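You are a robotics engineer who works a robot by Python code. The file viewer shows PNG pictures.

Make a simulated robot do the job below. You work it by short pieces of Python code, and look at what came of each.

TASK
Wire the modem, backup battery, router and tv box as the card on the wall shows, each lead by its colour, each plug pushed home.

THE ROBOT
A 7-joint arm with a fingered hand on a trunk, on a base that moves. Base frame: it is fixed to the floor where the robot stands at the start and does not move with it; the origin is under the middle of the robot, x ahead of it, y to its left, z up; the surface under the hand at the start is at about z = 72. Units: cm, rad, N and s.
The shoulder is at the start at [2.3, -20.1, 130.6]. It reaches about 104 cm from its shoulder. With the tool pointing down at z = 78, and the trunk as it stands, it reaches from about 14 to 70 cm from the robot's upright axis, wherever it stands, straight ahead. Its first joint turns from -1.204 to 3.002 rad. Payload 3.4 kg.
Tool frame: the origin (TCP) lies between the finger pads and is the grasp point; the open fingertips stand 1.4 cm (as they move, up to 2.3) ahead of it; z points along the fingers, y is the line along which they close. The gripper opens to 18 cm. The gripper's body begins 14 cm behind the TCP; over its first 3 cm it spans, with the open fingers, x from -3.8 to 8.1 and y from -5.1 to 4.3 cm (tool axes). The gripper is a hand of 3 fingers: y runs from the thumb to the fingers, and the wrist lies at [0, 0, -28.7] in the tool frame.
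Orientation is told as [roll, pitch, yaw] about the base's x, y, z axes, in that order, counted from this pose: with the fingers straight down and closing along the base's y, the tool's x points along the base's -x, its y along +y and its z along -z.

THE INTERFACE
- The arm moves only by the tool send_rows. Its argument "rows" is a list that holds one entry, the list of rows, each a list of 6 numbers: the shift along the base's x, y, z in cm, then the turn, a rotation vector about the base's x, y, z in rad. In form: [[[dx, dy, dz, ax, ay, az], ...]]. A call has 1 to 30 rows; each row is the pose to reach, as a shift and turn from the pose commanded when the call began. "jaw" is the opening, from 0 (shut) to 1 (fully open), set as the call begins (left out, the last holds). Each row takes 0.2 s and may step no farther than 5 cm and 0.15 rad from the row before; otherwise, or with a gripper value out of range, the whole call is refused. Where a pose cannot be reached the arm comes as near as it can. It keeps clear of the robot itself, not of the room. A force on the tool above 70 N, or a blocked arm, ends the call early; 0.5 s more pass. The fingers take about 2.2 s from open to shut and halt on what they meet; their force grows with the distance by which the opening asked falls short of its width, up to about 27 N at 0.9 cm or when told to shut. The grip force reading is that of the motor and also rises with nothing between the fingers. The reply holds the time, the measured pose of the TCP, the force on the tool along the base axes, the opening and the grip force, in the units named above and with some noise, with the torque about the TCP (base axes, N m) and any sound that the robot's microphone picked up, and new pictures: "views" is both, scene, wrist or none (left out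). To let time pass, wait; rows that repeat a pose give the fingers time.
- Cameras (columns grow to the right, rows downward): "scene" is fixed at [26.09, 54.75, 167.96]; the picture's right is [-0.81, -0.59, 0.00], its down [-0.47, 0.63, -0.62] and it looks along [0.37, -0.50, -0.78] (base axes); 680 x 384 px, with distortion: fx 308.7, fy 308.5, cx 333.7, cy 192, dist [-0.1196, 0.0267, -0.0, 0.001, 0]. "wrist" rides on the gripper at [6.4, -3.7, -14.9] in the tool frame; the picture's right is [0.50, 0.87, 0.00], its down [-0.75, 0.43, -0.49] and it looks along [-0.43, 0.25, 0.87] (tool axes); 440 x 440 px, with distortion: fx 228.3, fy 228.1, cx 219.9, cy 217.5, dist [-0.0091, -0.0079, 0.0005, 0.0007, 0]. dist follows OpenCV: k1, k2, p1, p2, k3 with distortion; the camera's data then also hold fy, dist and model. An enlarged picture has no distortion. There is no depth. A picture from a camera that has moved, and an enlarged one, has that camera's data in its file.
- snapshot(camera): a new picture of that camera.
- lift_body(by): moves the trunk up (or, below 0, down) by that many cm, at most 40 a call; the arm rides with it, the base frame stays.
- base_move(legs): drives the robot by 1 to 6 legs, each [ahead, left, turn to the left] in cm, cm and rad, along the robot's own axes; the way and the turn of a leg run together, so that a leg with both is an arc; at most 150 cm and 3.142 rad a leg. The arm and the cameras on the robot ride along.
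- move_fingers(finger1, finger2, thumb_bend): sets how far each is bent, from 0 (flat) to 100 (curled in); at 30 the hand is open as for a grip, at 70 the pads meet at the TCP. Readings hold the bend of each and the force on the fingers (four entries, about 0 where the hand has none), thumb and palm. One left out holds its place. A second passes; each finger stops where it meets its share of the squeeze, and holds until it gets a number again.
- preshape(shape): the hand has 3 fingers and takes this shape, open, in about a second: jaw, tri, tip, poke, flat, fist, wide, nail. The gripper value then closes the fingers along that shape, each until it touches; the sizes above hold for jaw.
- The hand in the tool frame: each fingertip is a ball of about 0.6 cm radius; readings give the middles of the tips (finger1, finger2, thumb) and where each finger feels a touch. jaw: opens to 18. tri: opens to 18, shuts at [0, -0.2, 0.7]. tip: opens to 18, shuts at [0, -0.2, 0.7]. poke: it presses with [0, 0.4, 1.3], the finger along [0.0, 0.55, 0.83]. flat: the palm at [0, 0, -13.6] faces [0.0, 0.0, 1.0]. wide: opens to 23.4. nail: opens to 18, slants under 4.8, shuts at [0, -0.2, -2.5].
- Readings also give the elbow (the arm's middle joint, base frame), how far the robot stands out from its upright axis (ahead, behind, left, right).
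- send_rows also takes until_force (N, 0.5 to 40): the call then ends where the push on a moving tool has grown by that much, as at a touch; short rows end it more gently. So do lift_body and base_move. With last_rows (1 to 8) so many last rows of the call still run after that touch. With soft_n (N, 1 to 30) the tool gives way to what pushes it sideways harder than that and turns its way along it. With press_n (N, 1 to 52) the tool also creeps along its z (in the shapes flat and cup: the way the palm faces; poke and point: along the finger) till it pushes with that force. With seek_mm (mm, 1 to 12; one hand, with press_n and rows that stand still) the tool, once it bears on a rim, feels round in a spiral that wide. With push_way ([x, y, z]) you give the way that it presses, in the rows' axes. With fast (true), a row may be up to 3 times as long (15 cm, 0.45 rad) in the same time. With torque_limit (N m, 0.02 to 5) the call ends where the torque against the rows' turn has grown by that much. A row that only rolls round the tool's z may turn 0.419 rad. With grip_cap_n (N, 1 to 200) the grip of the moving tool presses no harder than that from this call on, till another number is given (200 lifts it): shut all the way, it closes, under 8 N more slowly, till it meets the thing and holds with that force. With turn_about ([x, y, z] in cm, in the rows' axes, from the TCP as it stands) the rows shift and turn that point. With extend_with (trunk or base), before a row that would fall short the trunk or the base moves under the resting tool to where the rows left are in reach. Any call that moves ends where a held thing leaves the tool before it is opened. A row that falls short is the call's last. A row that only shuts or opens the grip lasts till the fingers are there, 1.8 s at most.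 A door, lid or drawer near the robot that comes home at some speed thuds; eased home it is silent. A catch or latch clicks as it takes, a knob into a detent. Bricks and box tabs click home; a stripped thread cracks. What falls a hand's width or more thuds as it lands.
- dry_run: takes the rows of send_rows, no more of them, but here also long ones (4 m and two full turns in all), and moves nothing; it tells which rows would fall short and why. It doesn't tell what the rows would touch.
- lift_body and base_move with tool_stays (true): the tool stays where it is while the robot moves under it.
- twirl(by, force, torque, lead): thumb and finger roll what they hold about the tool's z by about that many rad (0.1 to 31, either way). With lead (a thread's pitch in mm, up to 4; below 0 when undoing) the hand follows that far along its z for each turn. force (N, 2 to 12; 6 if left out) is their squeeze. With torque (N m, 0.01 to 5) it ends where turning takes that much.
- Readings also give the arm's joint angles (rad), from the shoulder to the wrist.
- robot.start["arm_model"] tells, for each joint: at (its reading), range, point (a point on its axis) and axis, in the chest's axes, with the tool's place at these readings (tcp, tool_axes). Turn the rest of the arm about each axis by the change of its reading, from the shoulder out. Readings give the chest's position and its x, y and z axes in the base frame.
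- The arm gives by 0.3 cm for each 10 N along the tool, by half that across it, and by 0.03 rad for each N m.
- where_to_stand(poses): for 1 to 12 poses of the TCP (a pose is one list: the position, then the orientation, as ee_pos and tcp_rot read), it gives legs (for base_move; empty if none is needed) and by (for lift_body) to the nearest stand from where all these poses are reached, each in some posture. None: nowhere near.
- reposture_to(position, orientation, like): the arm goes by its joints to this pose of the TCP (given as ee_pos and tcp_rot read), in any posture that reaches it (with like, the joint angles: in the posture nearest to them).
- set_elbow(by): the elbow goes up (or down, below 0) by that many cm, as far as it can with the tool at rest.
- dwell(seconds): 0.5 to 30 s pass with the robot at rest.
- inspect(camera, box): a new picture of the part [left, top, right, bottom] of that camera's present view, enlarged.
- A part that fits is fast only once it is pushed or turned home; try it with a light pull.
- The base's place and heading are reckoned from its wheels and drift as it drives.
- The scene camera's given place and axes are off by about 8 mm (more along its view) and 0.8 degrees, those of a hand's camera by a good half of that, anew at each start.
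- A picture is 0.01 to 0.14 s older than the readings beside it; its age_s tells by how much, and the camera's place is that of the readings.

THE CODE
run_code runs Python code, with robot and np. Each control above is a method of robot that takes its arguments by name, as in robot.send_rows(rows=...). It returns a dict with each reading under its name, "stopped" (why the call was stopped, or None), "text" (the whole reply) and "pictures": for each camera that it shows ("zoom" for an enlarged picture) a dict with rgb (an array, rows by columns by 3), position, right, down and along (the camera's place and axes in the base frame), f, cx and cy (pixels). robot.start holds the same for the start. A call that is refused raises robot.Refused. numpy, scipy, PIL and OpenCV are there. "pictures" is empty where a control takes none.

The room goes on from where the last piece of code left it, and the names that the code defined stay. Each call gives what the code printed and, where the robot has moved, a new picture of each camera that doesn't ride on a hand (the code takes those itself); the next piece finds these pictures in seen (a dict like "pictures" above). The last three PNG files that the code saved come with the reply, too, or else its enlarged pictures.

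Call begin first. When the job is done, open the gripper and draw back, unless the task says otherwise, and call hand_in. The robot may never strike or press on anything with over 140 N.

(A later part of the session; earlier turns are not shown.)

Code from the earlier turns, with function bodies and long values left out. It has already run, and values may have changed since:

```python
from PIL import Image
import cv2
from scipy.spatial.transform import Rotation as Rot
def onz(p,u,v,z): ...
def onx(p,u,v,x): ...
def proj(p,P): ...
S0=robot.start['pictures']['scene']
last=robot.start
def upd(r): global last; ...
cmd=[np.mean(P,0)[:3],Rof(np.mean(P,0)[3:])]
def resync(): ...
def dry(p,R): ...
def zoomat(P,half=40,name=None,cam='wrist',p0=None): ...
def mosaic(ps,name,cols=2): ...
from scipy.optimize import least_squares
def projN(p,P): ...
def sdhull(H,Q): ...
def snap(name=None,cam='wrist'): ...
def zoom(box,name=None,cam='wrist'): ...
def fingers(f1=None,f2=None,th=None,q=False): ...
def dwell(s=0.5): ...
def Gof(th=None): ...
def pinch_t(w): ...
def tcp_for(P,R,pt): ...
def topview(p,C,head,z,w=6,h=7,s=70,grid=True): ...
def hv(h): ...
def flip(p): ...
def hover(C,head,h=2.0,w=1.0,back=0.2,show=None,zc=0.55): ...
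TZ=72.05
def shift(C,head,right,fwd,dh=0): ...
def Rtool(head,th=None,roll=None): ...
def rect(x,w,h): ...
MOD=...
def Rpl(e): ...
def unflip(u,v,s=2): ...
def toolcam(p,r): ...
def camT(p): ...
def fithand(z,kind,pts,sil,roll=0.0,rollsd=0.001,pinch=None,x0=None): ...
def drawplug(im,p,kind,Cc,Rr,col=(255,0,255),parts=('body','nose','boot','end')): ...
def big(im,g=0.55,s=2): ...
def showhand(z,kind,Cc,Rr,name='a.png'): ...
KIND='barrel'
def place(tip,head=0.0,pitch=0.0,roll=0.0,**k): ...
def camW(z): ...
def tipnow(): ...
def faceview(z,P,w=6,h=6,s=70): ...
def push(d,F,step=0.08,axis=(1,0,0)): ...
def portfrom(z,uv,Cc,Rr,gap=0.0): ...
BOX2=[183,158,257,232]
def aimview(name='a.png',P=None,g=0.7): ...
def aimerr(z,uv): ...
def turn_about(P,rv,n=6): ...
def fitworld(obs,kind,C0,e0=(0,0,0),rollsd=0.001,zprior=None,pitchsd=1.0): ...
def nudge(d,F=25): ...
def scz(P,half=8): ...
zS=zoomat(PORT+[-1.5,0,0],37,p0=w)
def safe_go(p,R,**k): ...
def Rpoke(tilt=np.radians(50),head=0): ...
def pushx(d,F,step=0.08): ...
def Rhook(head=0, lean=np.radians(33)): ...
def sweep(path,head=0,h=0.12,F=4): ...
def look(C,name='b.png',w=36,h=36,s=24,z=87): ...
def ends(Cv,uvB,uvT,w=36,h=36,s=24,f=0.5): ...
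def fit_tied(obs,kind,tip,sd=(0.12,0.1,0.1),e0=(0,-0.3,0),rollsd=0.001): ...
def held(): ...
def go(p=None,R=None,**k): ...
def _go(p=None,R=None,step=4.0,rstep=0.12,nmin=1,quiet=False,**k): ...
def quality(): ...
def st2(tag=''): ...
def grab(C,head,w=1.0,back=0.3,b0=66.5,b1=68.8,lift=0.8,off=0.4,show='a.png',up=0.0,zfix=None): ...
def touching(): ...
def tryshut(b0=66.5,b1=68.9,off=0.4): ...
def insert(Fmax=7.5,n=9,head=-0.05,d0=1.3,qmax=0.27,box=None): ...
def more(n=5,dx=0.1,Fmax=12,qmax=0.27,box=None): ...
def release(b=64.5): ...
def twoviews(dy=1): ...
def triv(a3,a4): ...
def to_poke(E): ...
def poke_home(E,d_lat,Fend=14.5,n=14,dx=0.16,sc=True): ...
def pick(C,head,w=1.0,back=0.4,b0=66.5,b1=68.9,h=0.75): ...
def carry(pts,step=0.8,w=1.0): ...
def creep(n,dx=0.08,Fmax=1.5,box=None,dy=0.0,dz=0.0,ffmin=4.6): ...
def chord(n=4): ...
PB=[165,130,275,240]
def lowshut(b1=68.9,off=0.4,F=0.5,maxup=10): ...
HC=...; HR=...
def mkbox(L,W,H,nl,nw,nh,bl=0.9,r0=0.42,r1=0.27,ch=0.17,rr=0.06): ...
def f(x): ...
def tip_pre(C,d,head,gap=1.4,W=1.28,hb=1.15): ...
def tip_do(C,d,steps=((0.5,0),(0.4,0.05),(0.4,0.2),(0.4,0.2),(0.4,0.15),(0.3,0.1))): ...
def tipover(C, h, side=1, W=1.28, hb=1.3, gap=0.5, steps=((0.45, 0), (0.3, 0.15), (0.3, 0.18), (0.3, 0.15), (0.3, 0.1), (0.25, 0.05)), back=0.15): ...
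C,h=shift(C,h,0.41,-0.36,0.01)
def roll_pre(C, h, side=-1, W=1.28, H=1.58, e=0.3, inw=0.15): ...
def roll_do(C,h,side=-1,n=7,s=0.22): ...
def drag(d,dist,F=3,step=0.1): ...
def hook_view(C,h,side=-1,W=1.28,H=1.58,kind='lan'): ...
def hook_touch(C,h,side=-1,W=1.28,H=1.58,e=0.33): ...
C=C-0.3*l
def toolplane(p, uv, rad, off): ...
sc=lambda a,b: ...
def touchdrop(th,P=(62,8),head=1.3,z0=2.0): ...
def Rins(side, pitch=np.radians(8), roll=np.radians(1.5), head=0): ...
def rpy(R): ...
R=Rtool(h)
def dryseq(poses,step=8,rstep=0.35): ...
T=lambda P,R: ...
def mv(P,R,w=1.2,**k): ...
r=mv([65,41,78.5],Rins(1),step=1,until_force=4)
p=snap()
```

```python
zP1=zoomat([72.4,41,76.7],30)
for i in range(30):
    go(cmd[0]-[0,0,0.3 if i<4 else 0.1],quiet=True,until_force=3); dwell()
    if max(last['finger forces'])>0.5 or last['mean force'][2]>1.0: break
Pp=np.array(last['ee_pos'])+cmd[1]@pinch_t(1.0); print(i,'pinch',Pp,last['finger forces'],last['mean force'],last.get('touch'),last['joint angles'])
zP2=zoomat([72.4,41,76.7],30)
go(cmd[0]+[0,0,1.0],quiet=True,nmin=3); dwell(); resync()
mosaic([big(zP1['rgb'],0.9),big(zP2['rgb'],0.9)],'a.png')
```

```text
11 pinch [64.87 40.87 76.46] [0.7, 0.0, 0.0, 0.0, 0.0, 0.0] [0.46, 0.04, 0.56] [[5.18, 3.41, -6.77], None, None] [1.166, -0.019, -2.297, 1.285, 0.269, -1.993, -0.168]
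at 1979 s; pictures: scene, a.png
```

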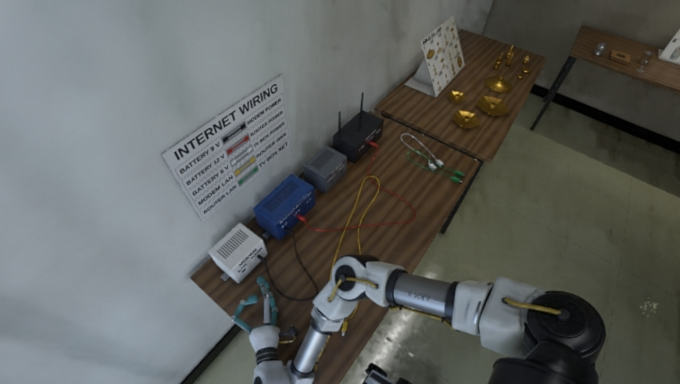

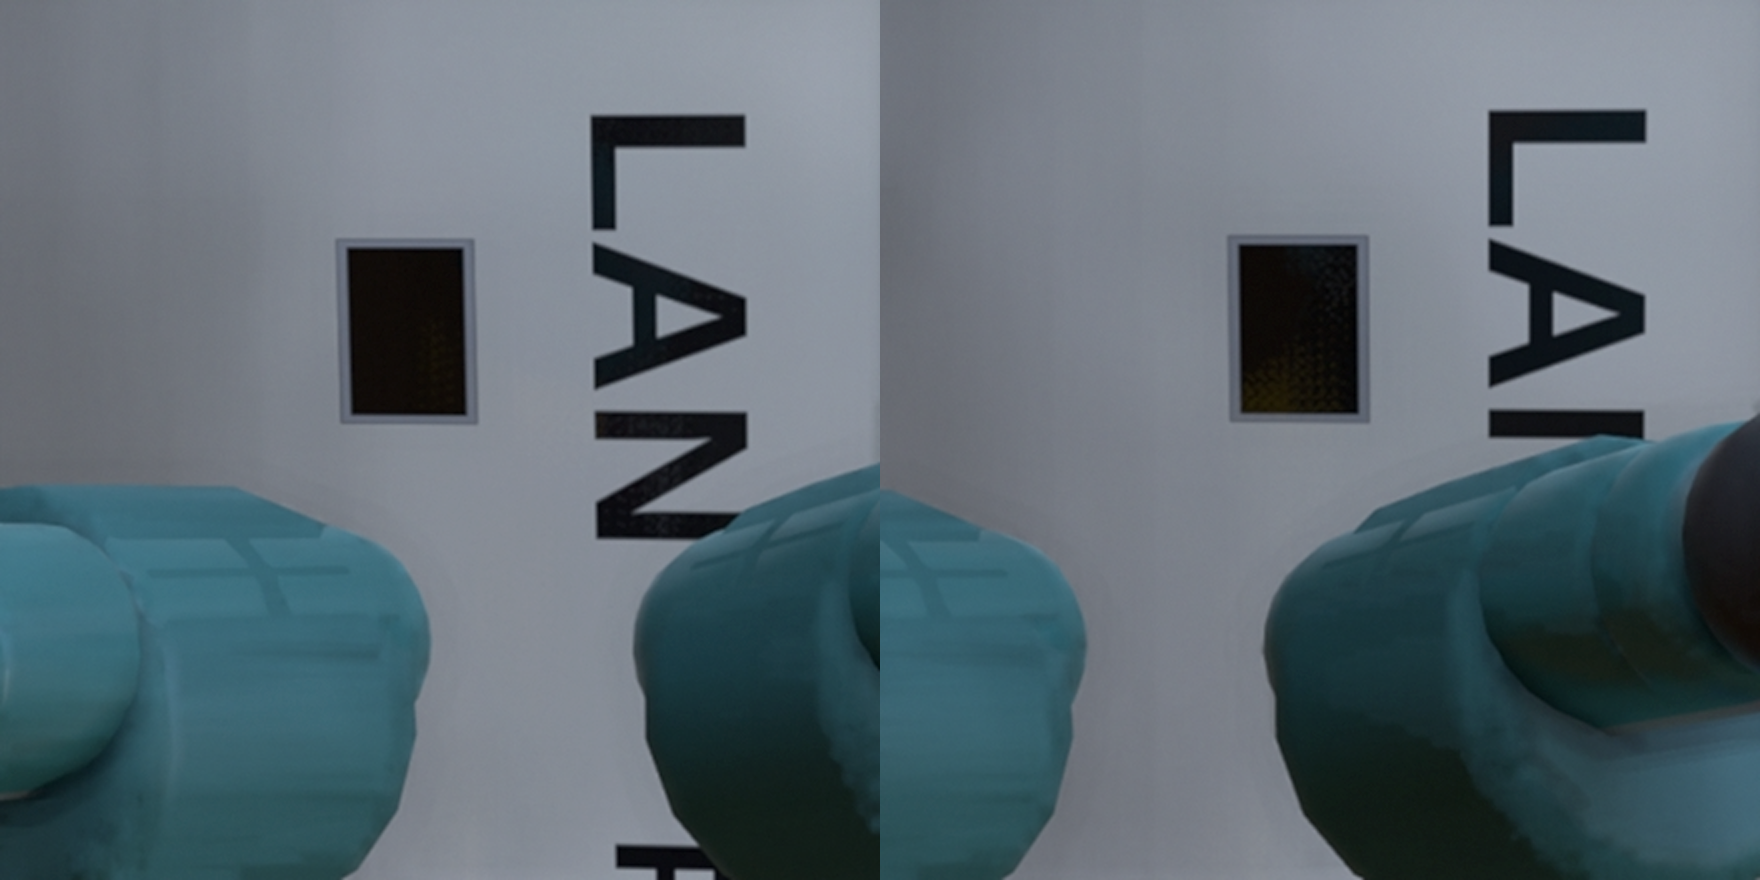

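```python
for z,uv in ((zP1,(407,331)),(zP2,(419,328))): print(onx(z,*unflip(*uv),72.4))
print(onx(zP2,*unflip(360,245),72.4)-onx(zP2,*unflip(478,412),72.4))
r=mv([60,43,86],Rins(1)); r=mv([54,36,88],Rtool(0.4,np.radians(35)))
r=upd(robot.base_move(legs=[[0,12,0]])); print(r['stopped'],r['robot x, y, heading']); dwell(); resync(); print(cmd[0])
dryseq([T(C,Rtool(h)),T([50,42,79],Rtool(0.9)),T([58,42,80],Rtool(0)),T([62,42,80],Rins(1)),T([69.8,41,76.7],Rins(1))])
fingers(60,None,60.1,q=True)
r=mv(C+[0,0,8],Rtool(h)); dwell(); resync()
if r is not None: z=hover(C,h,h=3.0,show='a.png',zc=1.58); print(last['elbow'],last['joint angles'])
```

```text
[72.4  41.71 76.58]
[72.4  41.72 76.66]
[ 0.    1.24 -0.85]
None [0.07, 59.47, -0.002]
[54.03 48.63 89.17]
19 rows: every row is in reach

resync [ 0.08 -1.75 -0.23]
[24.75, 7.83, 114.05] [1.344, 1.037, -1.724, 1.628, 2.346, -1.206, -2.826]
at 1996 s; pictures: scene, a.png
```

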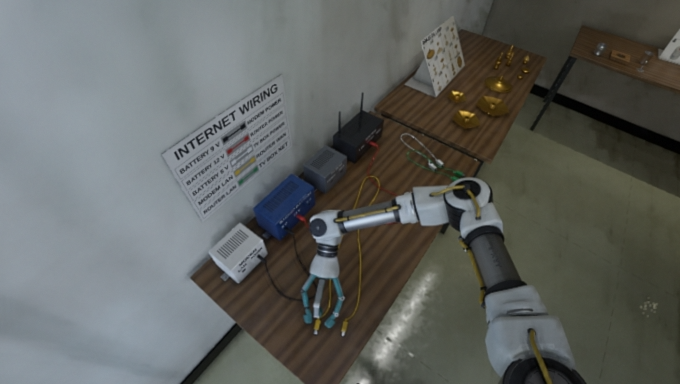

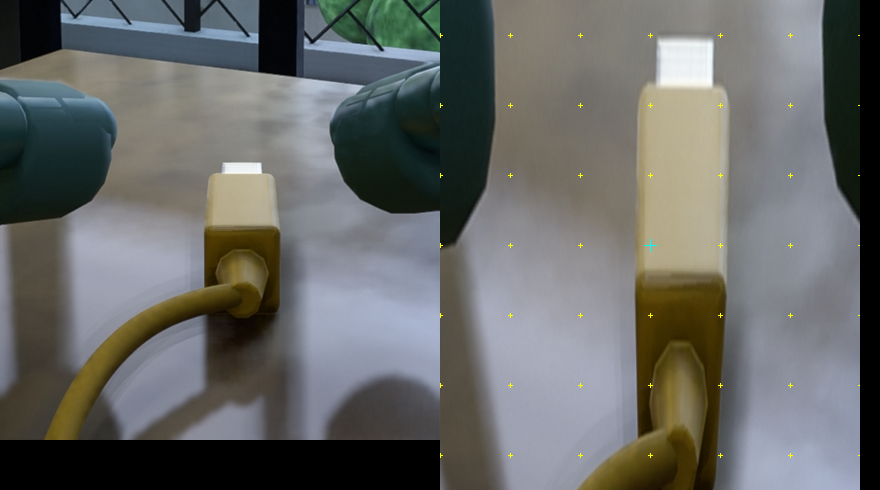

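```python
C,h=shift(C,h,0.47,0.6)
def measure(C,h,th=22,zc=1.58,hh=4.0,name='a.png'):
    R=Rtool(h,np.radians(th)); r=mv(np.array([C[0],C[1],TZ+0.6+hh]),R); dwell(); resync(); dwell()
    z=zoomat([C[0],C[1],TZ+zc],50); mosaic([flip(z),topview(z,C,h,TZ+zc)],name); return z
z=measure(C,h); print(last['joint angles'])
```

```text
[1.587, 1.058, -1.92, 2.119, 1.693, -1.054, -2.133]
at 1999 s; pictures: scene, a.png
```

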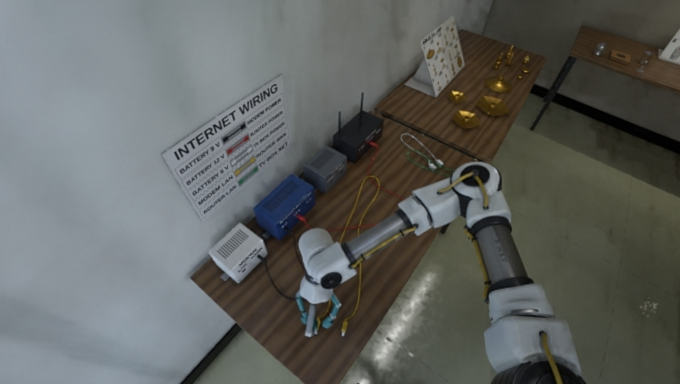

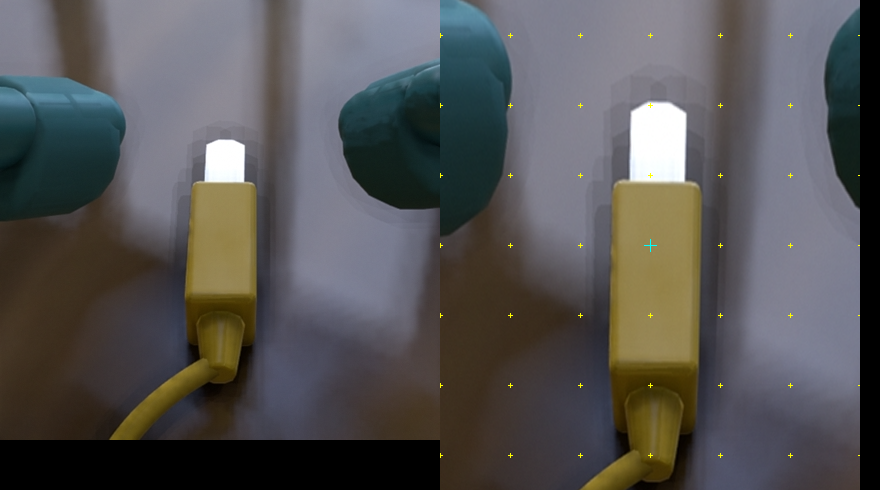

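```python
C,h=shift(C,h,0.09,-0.46,-0.015)
def bpick1(C,h,back=0.45,b0=66.3,bo=63.5):
    a,l=hv(h); R=Rtool(h); P=np.array([C[0],C[1],TZ])-back*a
    fingers(bo,None,bo+0.1,q=True)
    if mv(P+[0,0,4.2],R) is None: return
    dwell(); resync(); mv(P+[0,0,3.0],R,step=0.6); mv(P+[0,0,1.65],R,step=0.3,until_force=3); dwell(); st2('down')
    ims=[big(zoom(PB)['rgb'],0.9,1)]
    fingers(b0,None,b0+0.1,q=True); dwell(); st2('near'); ims.append(big(zoom(PB)['rgb'],0.9,1)); ims.append(cv2.resize(scz(P,10),(440,440))); mosaic(ims,'a.png',3)
def bpick2(b1=68.6,off=0.1,lift=1.0):
    for i in range(30):
        go(cmd[0]-[0,0,0.12 if i<3 else 0.05],quiet=True); dwell()
        if last['mean force'][2]>0.9 or max(last['finger forces'])>0.45: break
    st2('touch'); print(last.get('touch'))
    for i in range(10):
        go(cmd[0]+[0,0,0.03],quiet=True); dwell()
        if max(last['finger forces'])<0.3 and last['mean force'][2]<0.8: break
    st2('free %d'%i)
    fingers(b1,None,b1+off,q=True); dwell(); st2('shut'); c=chord(2); ims=[big(zoom(PB)['rgb'],0.9,1)]
    if held():
        go(cmd[0]+[0,0,lift],step=0.25,quiet=True); dwell(); chord(2); ims.append(big(zoom(PB)['rgb'],0.9,1))
    ims.append(cv2.resize(scz(cmd[0],10),(440,440))); mosaic(ims,'a.png',3)
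bpick1(C,h)
```

```text
down z 74.66 F [-0.25, 0.16, -0.09] ff 0.1 0.0 tipz [73.32 73.36] q None tips [1.93, 1.12, 0.74] [-0.05, -2.24, 0.74]
near z 74.66 F [0.03, 0.14, 0.16] ff 0.0 0.0 tipz [73.63 73.6 ] q None tips [1.32, 0.77, 0.7] [0.03, -1.58, 0.68]
at 2006 s; pictures: scene, a.png
```

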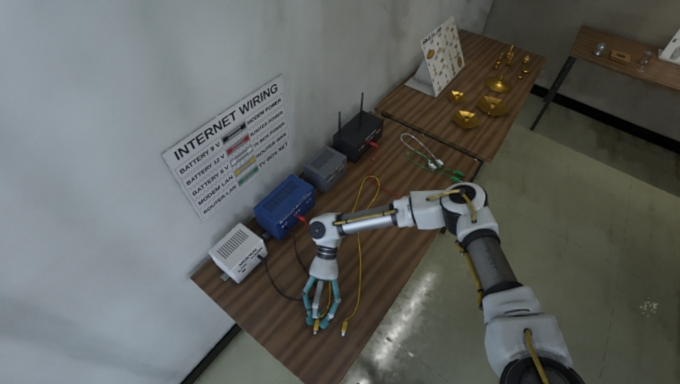

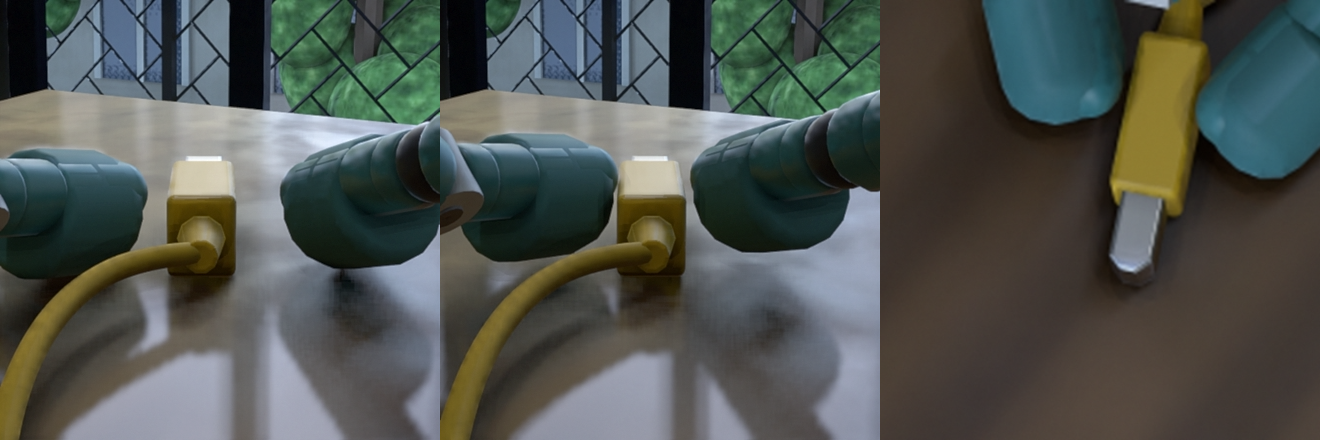

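```python
bpick2()
```

```text
touch z 73.66 F [0.27, -0.09, 2.46] ff 0.2 3.9 tipz [72.63 72.6 ] q None tips [1.32, 0.77, 0.7] [0.03, -1.58, 0.68]
[None, None, [0.4, -1.58, 1.55]]
free 3 z 73.76 F [-0.13, 0.21, -0.03] ff 0.1 0.1 tipz [72.73 72.69] q None tips [1.32, 0.77, 0.7] [0.0, -1.43, 0.82]
shut z 73.76 F [0.16, -0.16, -0.27] ff 7.1 7.1 tipz [72.98 72.8 ] q 0.1 tips [0.85, 0.76, 0.79] [-0.04, -1.24, 0.8]
chord 1.26 skew 0.02 touch z 0.81 0.80 ff 7.0 7.0
chord 1.26 skew 0.01 touch z 0.79 0.80 ff 7.1 7.1
at 2032 s; pictures: scene, a.png
```

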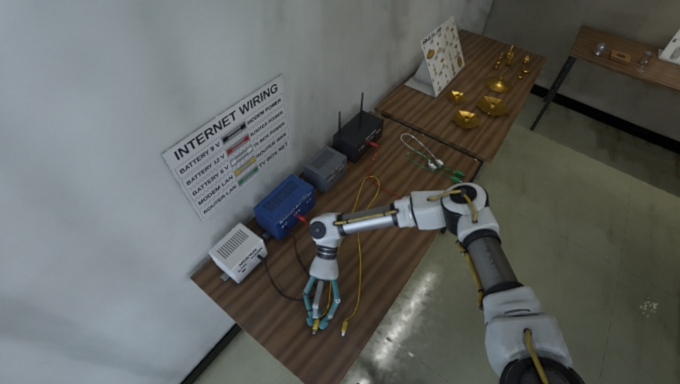

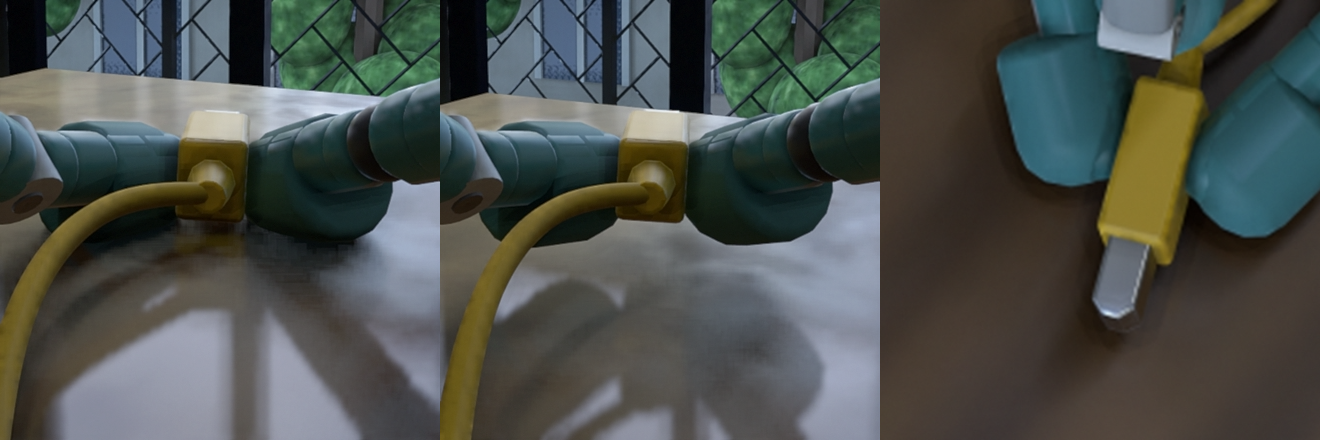

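```python
def cv_(P,R,step=0.8,rstep=0.06):
    r=mv(P,R,step=step,rstep=rstep,until_force=6)
    if r is None or r['stopped'] or not held(): st2('HALT'); return False
    return True
ok=cv_([C[0]+1,C[1],79],Rtool(h)) and cv_([52,42,80],Rtool(0.9)) and cv_([59,42.5,80],Rtool(0))
s1=scz(cmd[0]+[-5,0,0],45)
ok=ok and cv_([63,42,79.5],Rins(1)); dwell(); chord(2); print(last['joint angles'],last['elbow'])
p=snap(); zB=zoom(BOX2); mosaic([cv2.resize(s1,(440,440)),cv2.resize(scz(cmd[0]+[-5,0,0],45),(440,440)),big(p['rgb'],0.9,1)],'b.png',3); Image.fromarray(big(zB['rgb'],0.8)).save('a.png')
```

```text
chord 1.32 skew 0.18 touch z 0.67 0.83 ff 7.1 7.0
[0.984, 0.349, -1.934, 1.534, -0.244, -2.018, -0.454] [32.69, 28.66, 97.36]
at 2050 s; pictures: scene, b.png, a.png
```

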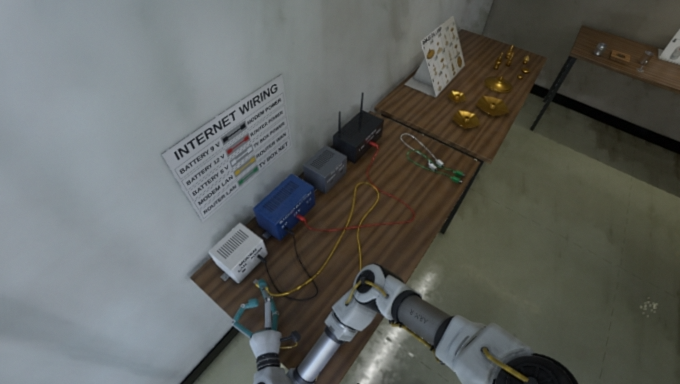

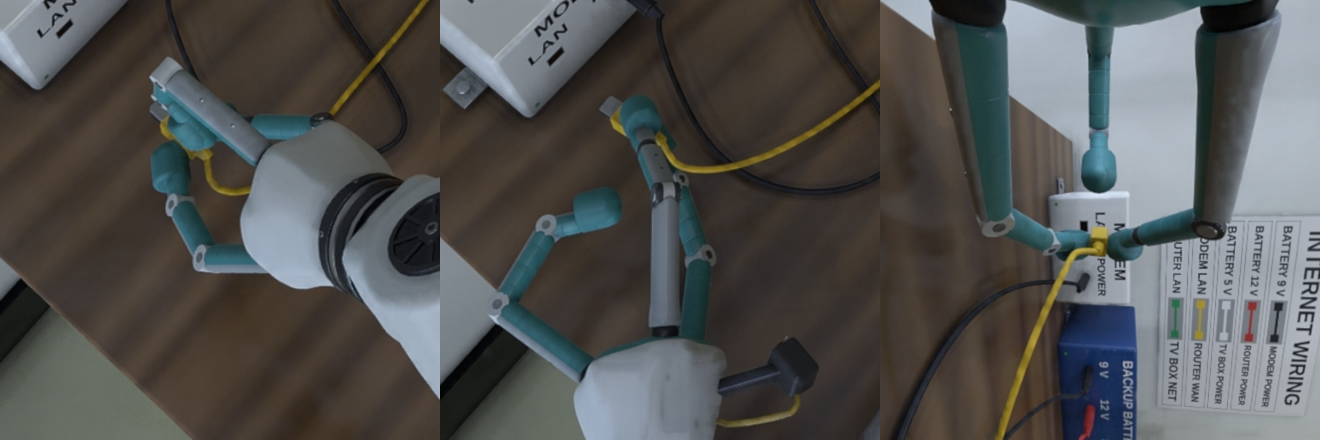

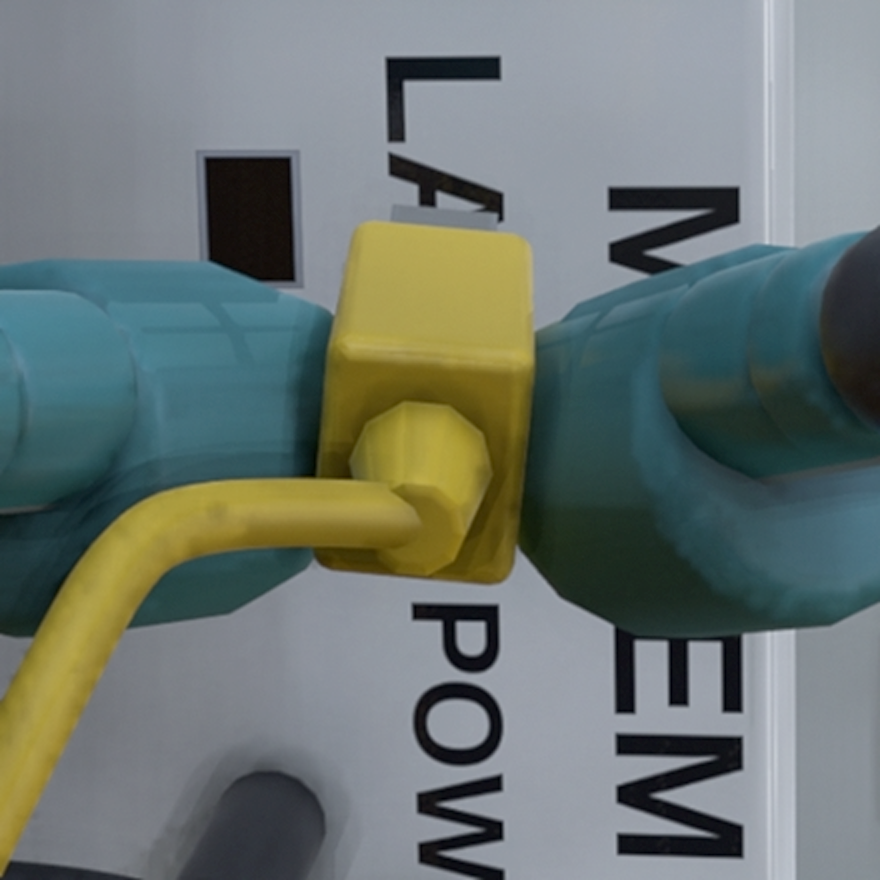

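```python
KN={1:np.array([5.18,3.41,-6.77]),-1:np.array([-0.36,-6.19,-6.77])}
def fitbox(z,kind,pts,sil,back=0.4,bsd=0.25,x0=None):
    q=camT(z); M=MOD[kind]; G=Gof(); t=last['touch']; pinch=(np.array(t[0])+np.array(t[-1]))/2
    def P(x): return pinch+G@x[:3],G@Rpl([0,x[4],x[5]])@Rpl([np.pi/2+x[3],0,0])
    def f(x):
        Cc,Rr=P(x); res=[]; s=q['f']/17
        for m,(u,v) in pts: res+=list((projN(q,Cc+Rr@np.array(m,float))[0]-unflip(u,v))/s/0.02)
        for part,(u,v) in sil: res.append(sdhull(projN(q,Cc+M[part]@Rr.T),np.array([unflip(u,v)]))[0]/s/0.015)
        d=Rr.T@(pinch-Cc)
        return np.r_[res,(d[0]+back)/bsd,d[1]/0.4,d[2]/0.15]
    s=least_squares(f,np.array([back,0,0,0,0,0.]) if x0 is None else x0); Cc,Rr=P(s.x)
    print('in hand: offset',s.x[:3],'roll,pitch,yaw',s.x[3:].round(3).tolist(),'res',s.fun.round(1).tolist(),'sd',np.sqrt(np.diag(np.linalg.inv(s.jac.T@s.jac))).round(3).tolist())
    return Cc,Rr
def Rplug(side,pitch,roll=0.0,head=0.0): return Rpl([(0 if side>0 else np.pi)+side*roll,pitch,head])
def knuck(side,pitch,roll=0.0,head=0.0):
    R=Rplug(side,pitch,roll,head)@HR.T; t=HC+HR[:,0]*MOD[KIND]['tip']; return round((R@(KN[side]-t))[2]+76.68-TZ,2)
KIND='lan'; SIDE=1
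HC,HR=fitbox(zB,KIND,[((-1.4,0,0),(421,466)),((-2.32,0,0),(421,530))],[('body',u) for u in [(375,222),(510,232),(343,280),(323,420),(316,530),(345,571),(485,583),(533,300),(528,440),(517,545)]]+[('nose',(400,206)),('nose',(490,212)),('nose',(391,216)),('nose',(497,222))])
showhand(zB,KIND,HC,HR)
for pt in (4,5,6,7): print(pt,[knuck(1,np.radians(pt),np.radians(r)) for r in (0,2,4)])
```

```text
in hand: offset [ 0.81 -0.05  0.03] roll,pitch,yaw [0.08, -0.089, -0.034] res [-0.6, -0.4, 0.9, 2.1, -0.7, -0.2, -0.0, 0.6, 0.2, -1.2, -1.1, 0.1, 0.3, -0.3, -0.4, 0.2, 0.4, 0.6, -1.6, 0.1, -0.2] sd [0.113, 0.006, 0.03, 0.012, 0.006, 0.005]
4 [np.float64(-0.26), np.float64(-0.14), np.float64(-0.02)]
5 [np.float64(-0.07), np.float64(0.05), np.float64(0.17)]
6 [np.float64(0.13), np.float64(0.24), np.float64(0.37)]
7 [np.float64(0.32), np.float64(0.44), np.float64(0.56)]
at 2050 s; pictures: a.png
```

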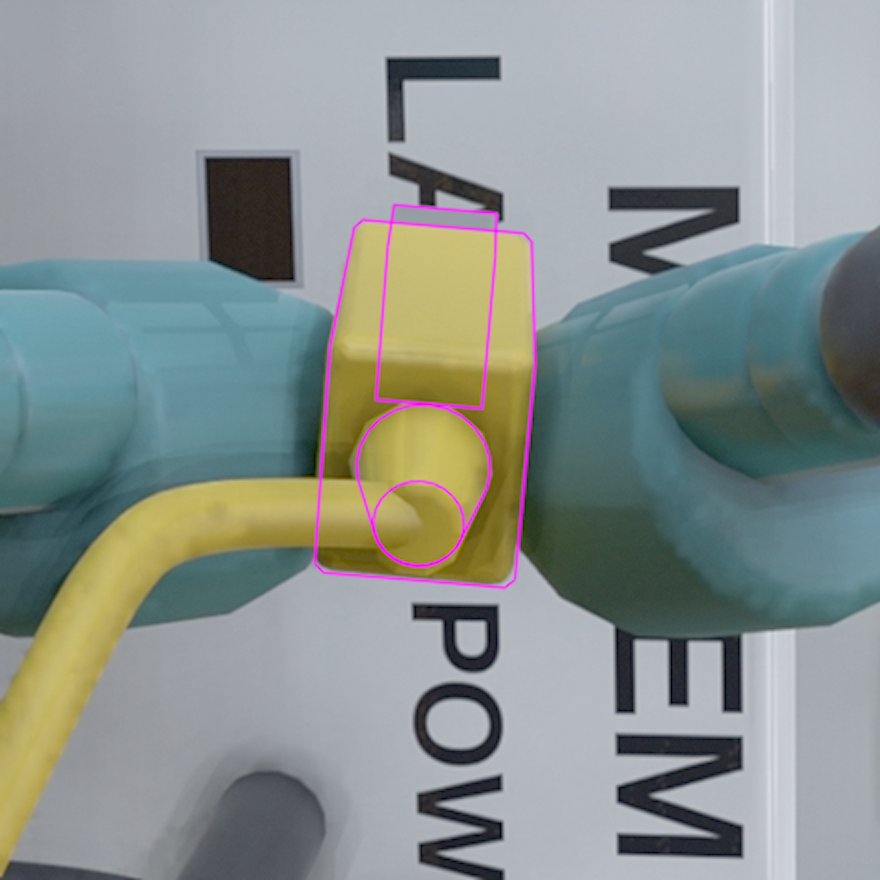

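```python
PITCH=np.radians(6.2); PROLL=np.radians(1.5); HEAD=0.0
def bplace(tip,**k):
    R=Rplug(SIDE,PITCH,PROLL,HEAD)@HR.T; t=HC+HR[:,0]*MOD[KIND]['tip']
    k.setdefault('step',0.7); k.setdefault('rstep',0.05); k.setdefault('quiet',True); k.setdefault('until_force',4)
    return go(np.asarray(tip,float)-R@t,R,**k)
resync(); PORT=np.array([72.4,41.7,76.68]); PORT=aimerr(zB,(252,220))
bplace(PORT+[-3,0,0.5]); bplace(PORT+[-1.2,0,0],nmin=4,step=0.4); dwell(); chord(1); print(last['mean force'],last['finger forces'],cmd[0],last['ee_pos'],last['joint angles'])
zD=aimview(g=0.85); Image.fromarray(cv2.resize(scz(PORT+[-2,0,0],12),(640,640))).save('b.png')
```

```text
port [72.4  41.68 76.62] minus tip [ 5.7  -0.63 -2.63]
chord 1.34 skew 0.17 touch z 0.67 0.83 ff 7.0 7.0
[-0.23, 0.11, -0.07] [7.0, 0.1, 0.1, 0.0, 7.0, 0.0] [67.54 42.6  76.9 ] [67.55, 42.78, 76.72] [0.967, 0.204, -1.932, 1.187, -0.176, -1.922, -0.468]
at 2054 s; pictures: scene, a.png, b.png
```

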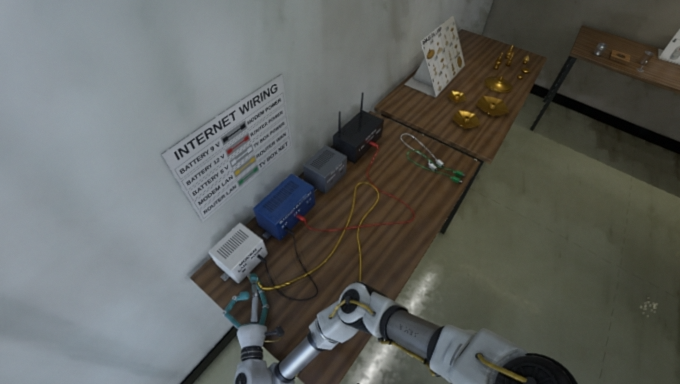

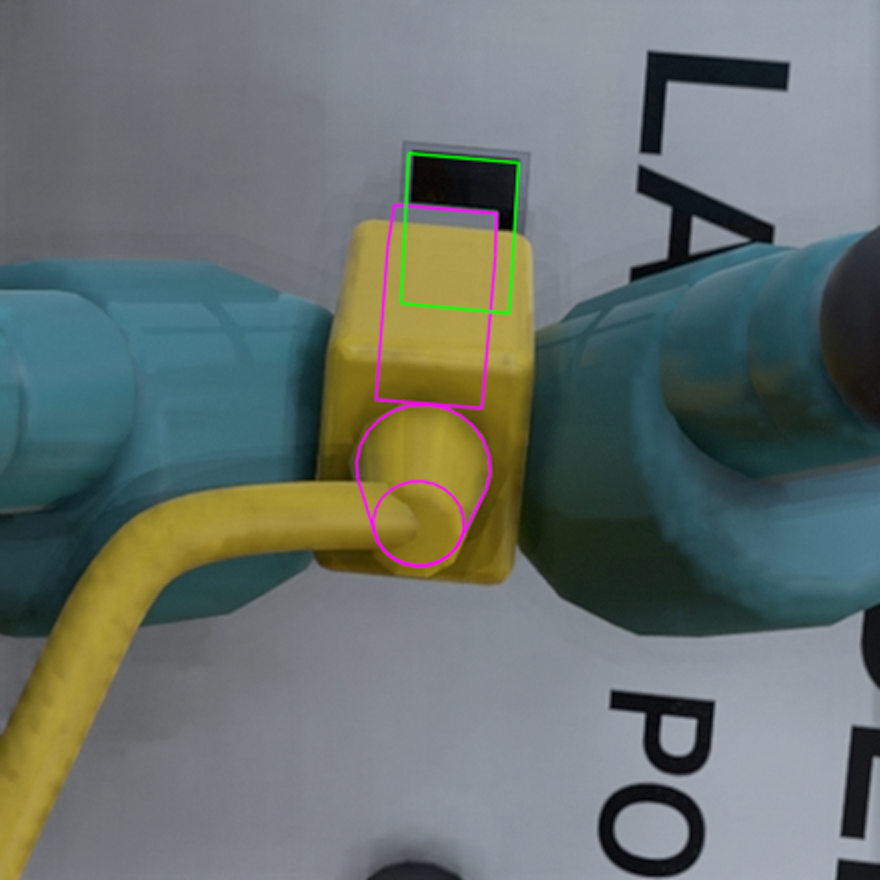

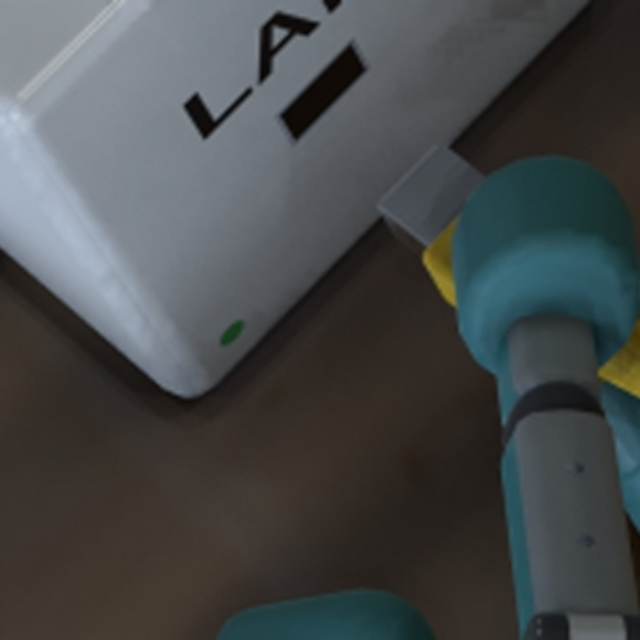

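```python
def scv(P,half=12,name='b.png'):
    global zS
    u,v=proj(S0,P); zS=zoom([u-half,v-half,u+half,v+half],cam='scene'); im=zS['rgb'][:,148:532]
    im=cv2.resize(im,None,fx=2,fy=2,interpolation=cv2.INTER_CUBIC); im=(255*(im/255.)**0.75).astype(np.uint8)
    if name: Image.fromarray(im).save(name)
    return im
def screl(uvP,uvT,dzT=0.22,k=2):
    f=lambda uv:(148+(uv[0]+0.5)/k-0.5,(uv[1]+0.5)/k-0.5)
    A=onz(zS,*f(uvP),76.68); B=onz(zS,*f(uvT),76.68+dzT); print('scene: port',A,'port minus tip',A-B); return A-B
scv(PORT+[-2,0,0],12,None); d=screl((323,91),(407,174),k=640/384)
print(camW(zD)['position'],PORT)
```

```text
scene: port [73.02 39.33 76.68] port minus tip [ 1.92 -0.19 -0.22]
[51.29 47.86 78.96] [72.4  41.68 76.62]
at 2054 s; pictures: 3058_zoom.png
```

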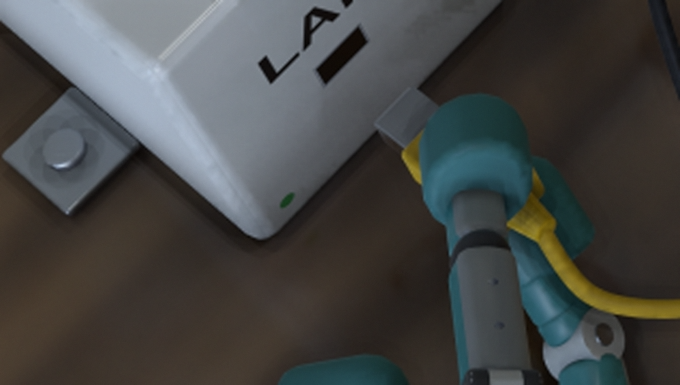

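```python
PORT[0]=73.1; PORT=aimerr(zD,(460,232))
bplace(PORT+[-0.5,0,0],nmin=5,step=0.3); dwell(); chord(1); print(last['mean force'],last['finger forces'],cmd[0],last['ee_pos'])
zD=aimview(g=0.85); scv(PORT+[-1,-2.2,0],8);
```

```text
port [73.1  41.49 76.55] minus tip [ 1.9  -0.19 -0.07]
chord 1.28 skew 0.21 touch z 0.73 0.82 ff 7.1 7.1
[-0.04, -0.12, 0.0] [7.1, 0.0, 0.1, 0.1, 7.1, 0.0] [68.94 42.41 76.83] [69.01, 42.49, 76.89]
at 2057 s; pictures: scene, a.png, b.png
```

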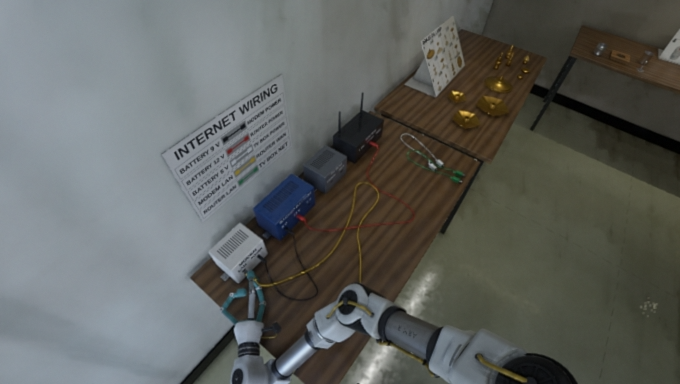

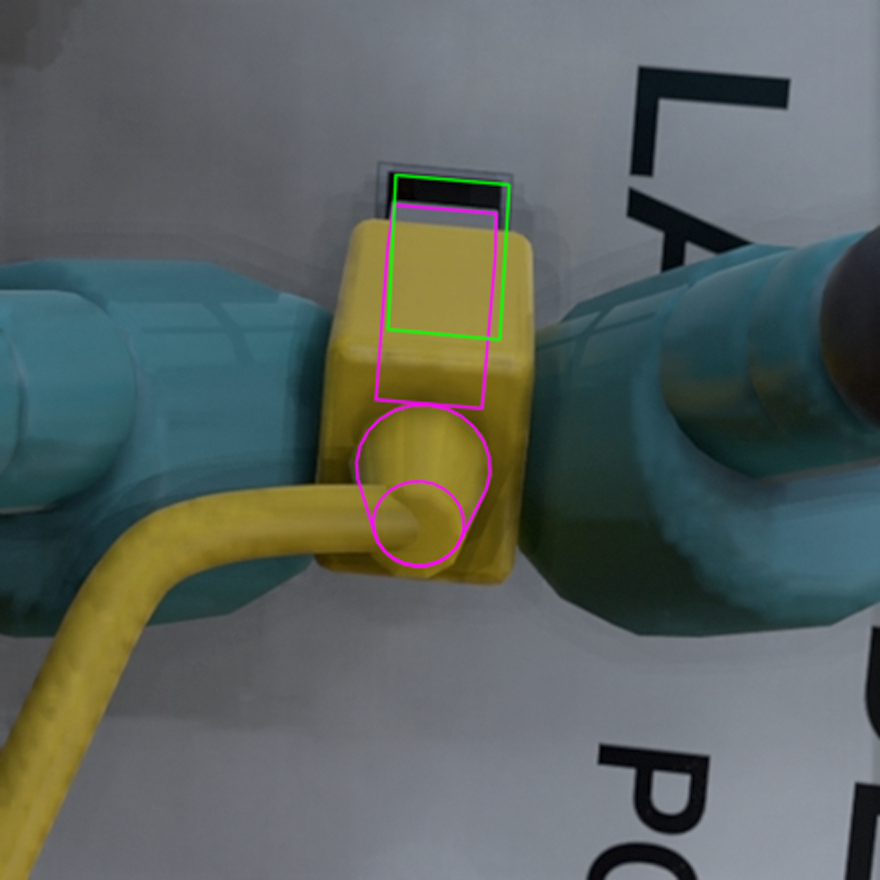

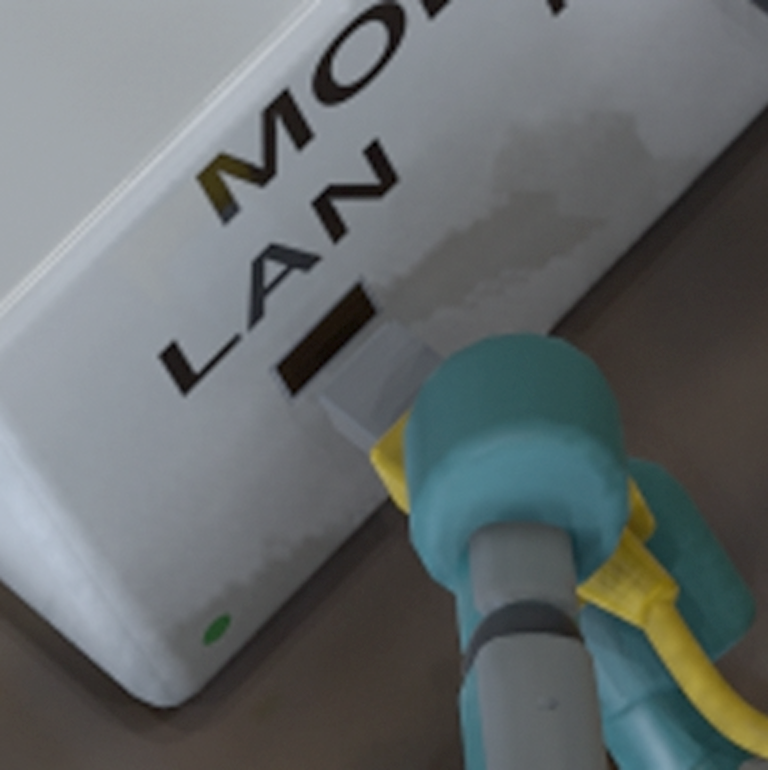

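```python
PORT=aimerr(zD,(442,254)); bplace(PORT+[-0.35,0,0],nmin=3); dwell()
def bcreep(n,dx=0.1,Fmax=2.0,dy=0.0,dz=0.0,ffmin=4.5,so=(-1,-2.2,0),fy=0.0,fz=0.0):
    ims=[];ss=[]
    for i in range(n):
        F=np.array(last['mean force'])
        h=nudge([dx,dy+np.clip(F[1]*fy,-0.04,0.04),dz+np.clip(F[2]*fz,-0.04,0.04)]); ims.append(big(zoom(BOX2)['rgb'],0.85,1)); ss.append(cv2.resize(scv(PORT+so,7,None),(440,440))); ff=last['finger forces']
        print('   depth %.2f'%(tipnow()-PORT)[0])
        if h or last['mean force'][0]<-Fmax or min(ff[0],ff[4])<ffmin: break
    k=np.linspace(0,len(ims)-1,min(4,len(ims))).round().astype(int)
    mosaic([ims[i] for i in k]+[ss[i] for i in k],'a.png',len(k))
bcreep(10)
```

```text
port [73.1  41.51 76.51] minus tip [ 0.5   0.02 -0.05]
cmd [69.19 42.43 76.79] ee [69.09, 42.51, 76.65] F [-0.26, 0.11, -0.18] ff 7.2 7.0 heard None touch [[0.76, 0.3, 0.66], [0.23, -0.88, 0.85]]
   depth -0.25
cmd [69.29 42.43 76.79] ee [69.29, 42.5, 76.69] F [-0.07, -0.27, -0.09] ff 7.2 7.0 heard None touch [[0.71, 0.34, 0.6], [0.22, -0.83, 0.76]]
   depth -0.15
cmd [69.39 42.43 76.79] ee [69.34, 42.52, 76.71] F [-0.15, 0.14, -0.25] ff 7.1 7.0 heard None touch [[0.7, 0.28, 0.68], [0.17, -0.8, 0.87]]
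   depth -0.05
cmd [69.49 42.43 76.79] ee [69.56, 42.35, 76.69] F [-0.03, -0.13, 0.12] ff 7.1 6.9 heard None touch [[0.74, 0.42, 0.71], [0.19, -0.88, 0.83]]
   depth 0.05
cmd [69.59 42.43 76.79] ee [69.65, 42.59, 76.67] F [0.12, 0.09, -0.36] ff 7.1 7.0 heard None touch [[0.67, 0.3, 0.76], [0.2, -0.87, 0.75]]
   depth 0.15
cmd [69.69 42.43 76.79] ee [69.77, 42.35, 76.69] F [-0.51, -0.15, -0.04] ff 7.0 7.1 heard None touch [[0.72, 0.34, 0.74], [0.23, -0.88, 0.74]]
   depth 0.25
cmd [69.79 42.43 76.79] ee [69.66, 42.53, 76.57] F [-0.29, -0.3, -0.28] ff 7.0 7.3 heard None touch [[0.7, 0.3, 0.67], [0.13, -0.92, 0.78]]
   depth 0.35
cmd [69.89 42.43 76.79] ee [69.79, 42.49, 76.74] F [-2.8, -0.38, 0.03] ff 7.3 7.0 heard None touch [[0.68, 0.22, 0.67], [0.24, -0.87, 0.82]]
   depth 0.45
at 2070 s; pictures: scene, a.png
```

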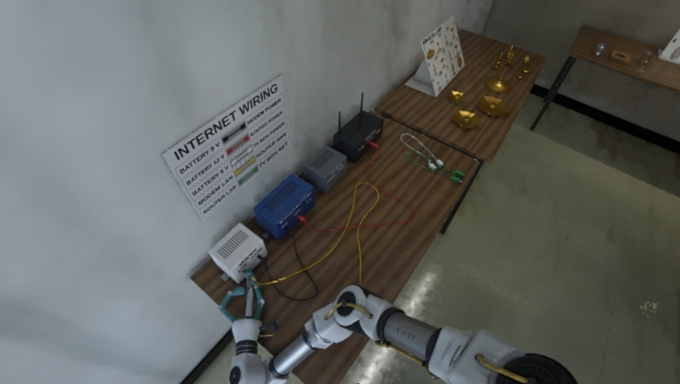

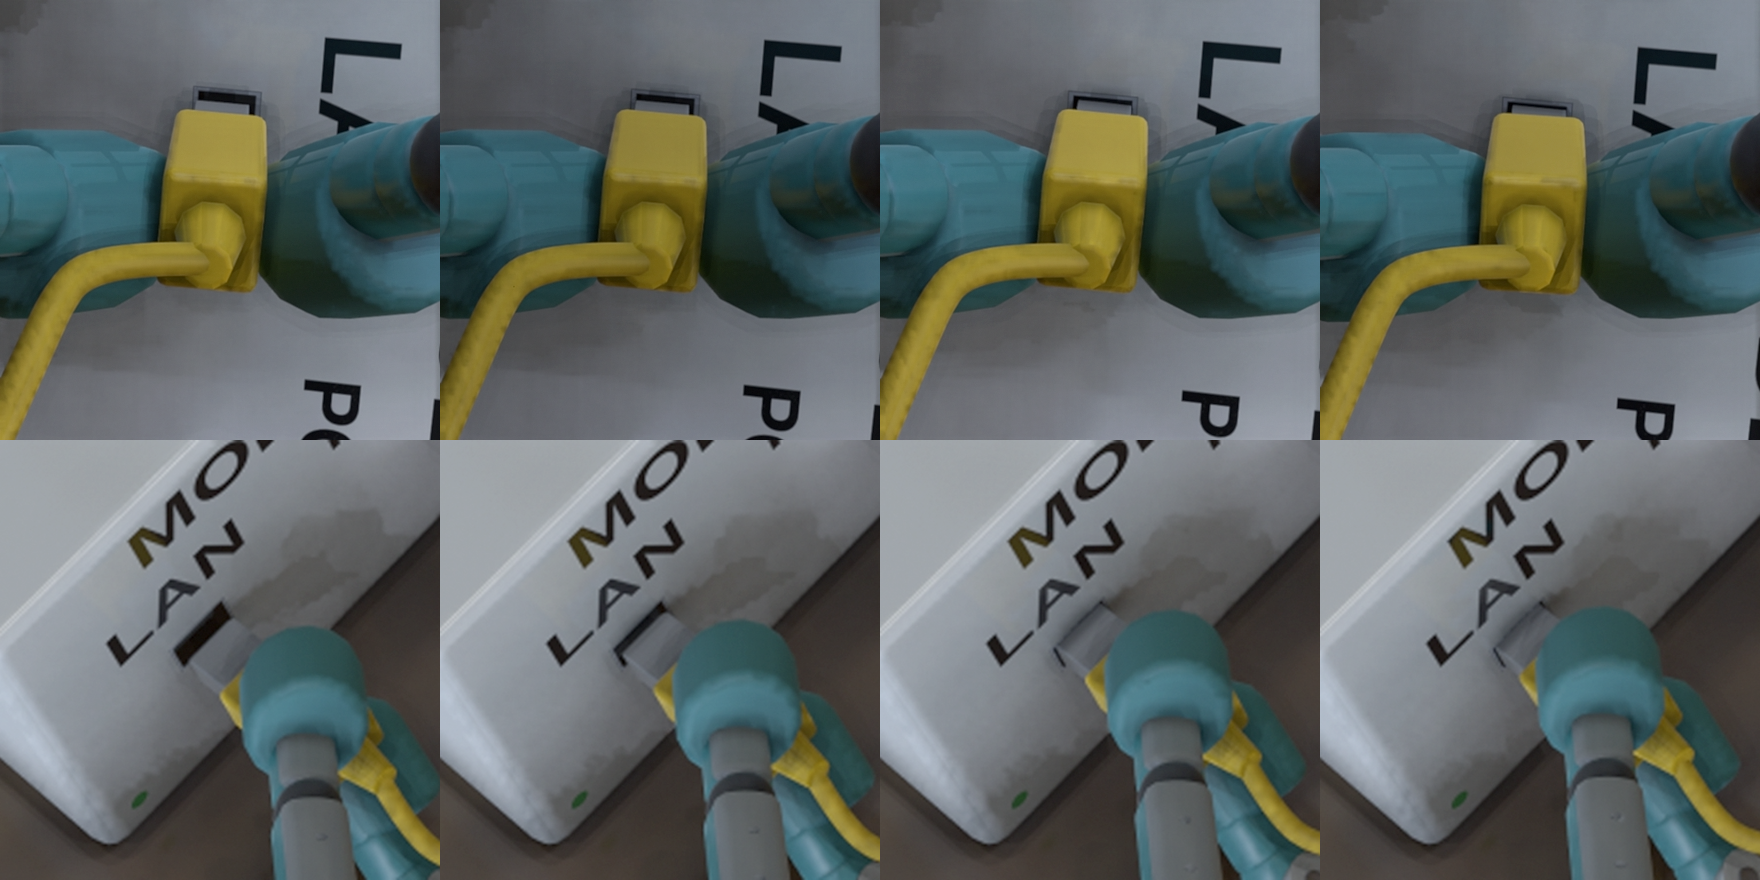

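```python
bcreep(9,dx=0.1,Fmax=7.5,ffmin=5.0)
```

```text
cmd [69.99 42.43 76.79] ee [69.91, 42.58, 76.78] F [-3.76, -0.47, 0.4] ff 7.3 7.1 heard None touch [[0.93, 0.3, 0.67], [0.17, -0.95, 0.7]]
   depth 0.55
cmd [70.09 42.43 76.79] ee [69.95, 42.62, 76.76] F [-4.45, -0.38, 0.35] ff 7.2 7.1 heard None touch [[0.75, 0.3, 0.78], [0.19, -0.96, 0.79]]
   depth 0.65
cmd [70.19 42.43 76.79] ee [70.01, 42.51, 76.7] F [-5.39, 0.04, 0.62] ff 7.3 7.2 heard None touch [[0.76, 0.35, 0.65], [0.19, -0.89, 0.81]]
   depth 0.75
cmd [70.29 42.43 76.79] ee [70.05, 42.51, 76.75] F [-5.75, -0.1, 0.25] ff 7.5 6.9 heard None touch [[0.75, 0.29, 0.77], [0.2, -0.92, 0.81]]
   depth 0.85
cmd [70.39 42.43 76.79] ee [70.15, 42.69, 76.68] F [-7.02, 0.06, 0.73] ff 7.5 7.3 heard None touch [[0.82, 0.22, 0.73], [0.21, -0.85, 0.89]]
   depth 0.95
cmd [70.49 42.43 76.79] ee [70.24, 42.66, 76.73] F [-6.91, 0.2, -0.36] ff 8.1 7.0 heard None touch [[0.89, 0.22, 0.68], [0.23, -0.88, 0.84]]
   depth 1.05
cmd [70.59 42.43 76.79] ee [70.41, 42.72, 76.69] F [-6.51, -0.07, -0.47] ff 8.0 6.7 heard None touch [[0.87, 0.11, 0.75], [0.26, -0.89, 0.81]]
   depth 1.15
cmd [70.69 42.43 76.79] ee [70.41, 42.46, 76.62] F [-8.52, 0.9, -0.57] ff 8.1 6.7 heard None touch [[0.92, 0.16, 0.7], [0.23, -0.91, 0.83]]
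   depth 1.25
at 2081 s; pictures: scene, a.png
```

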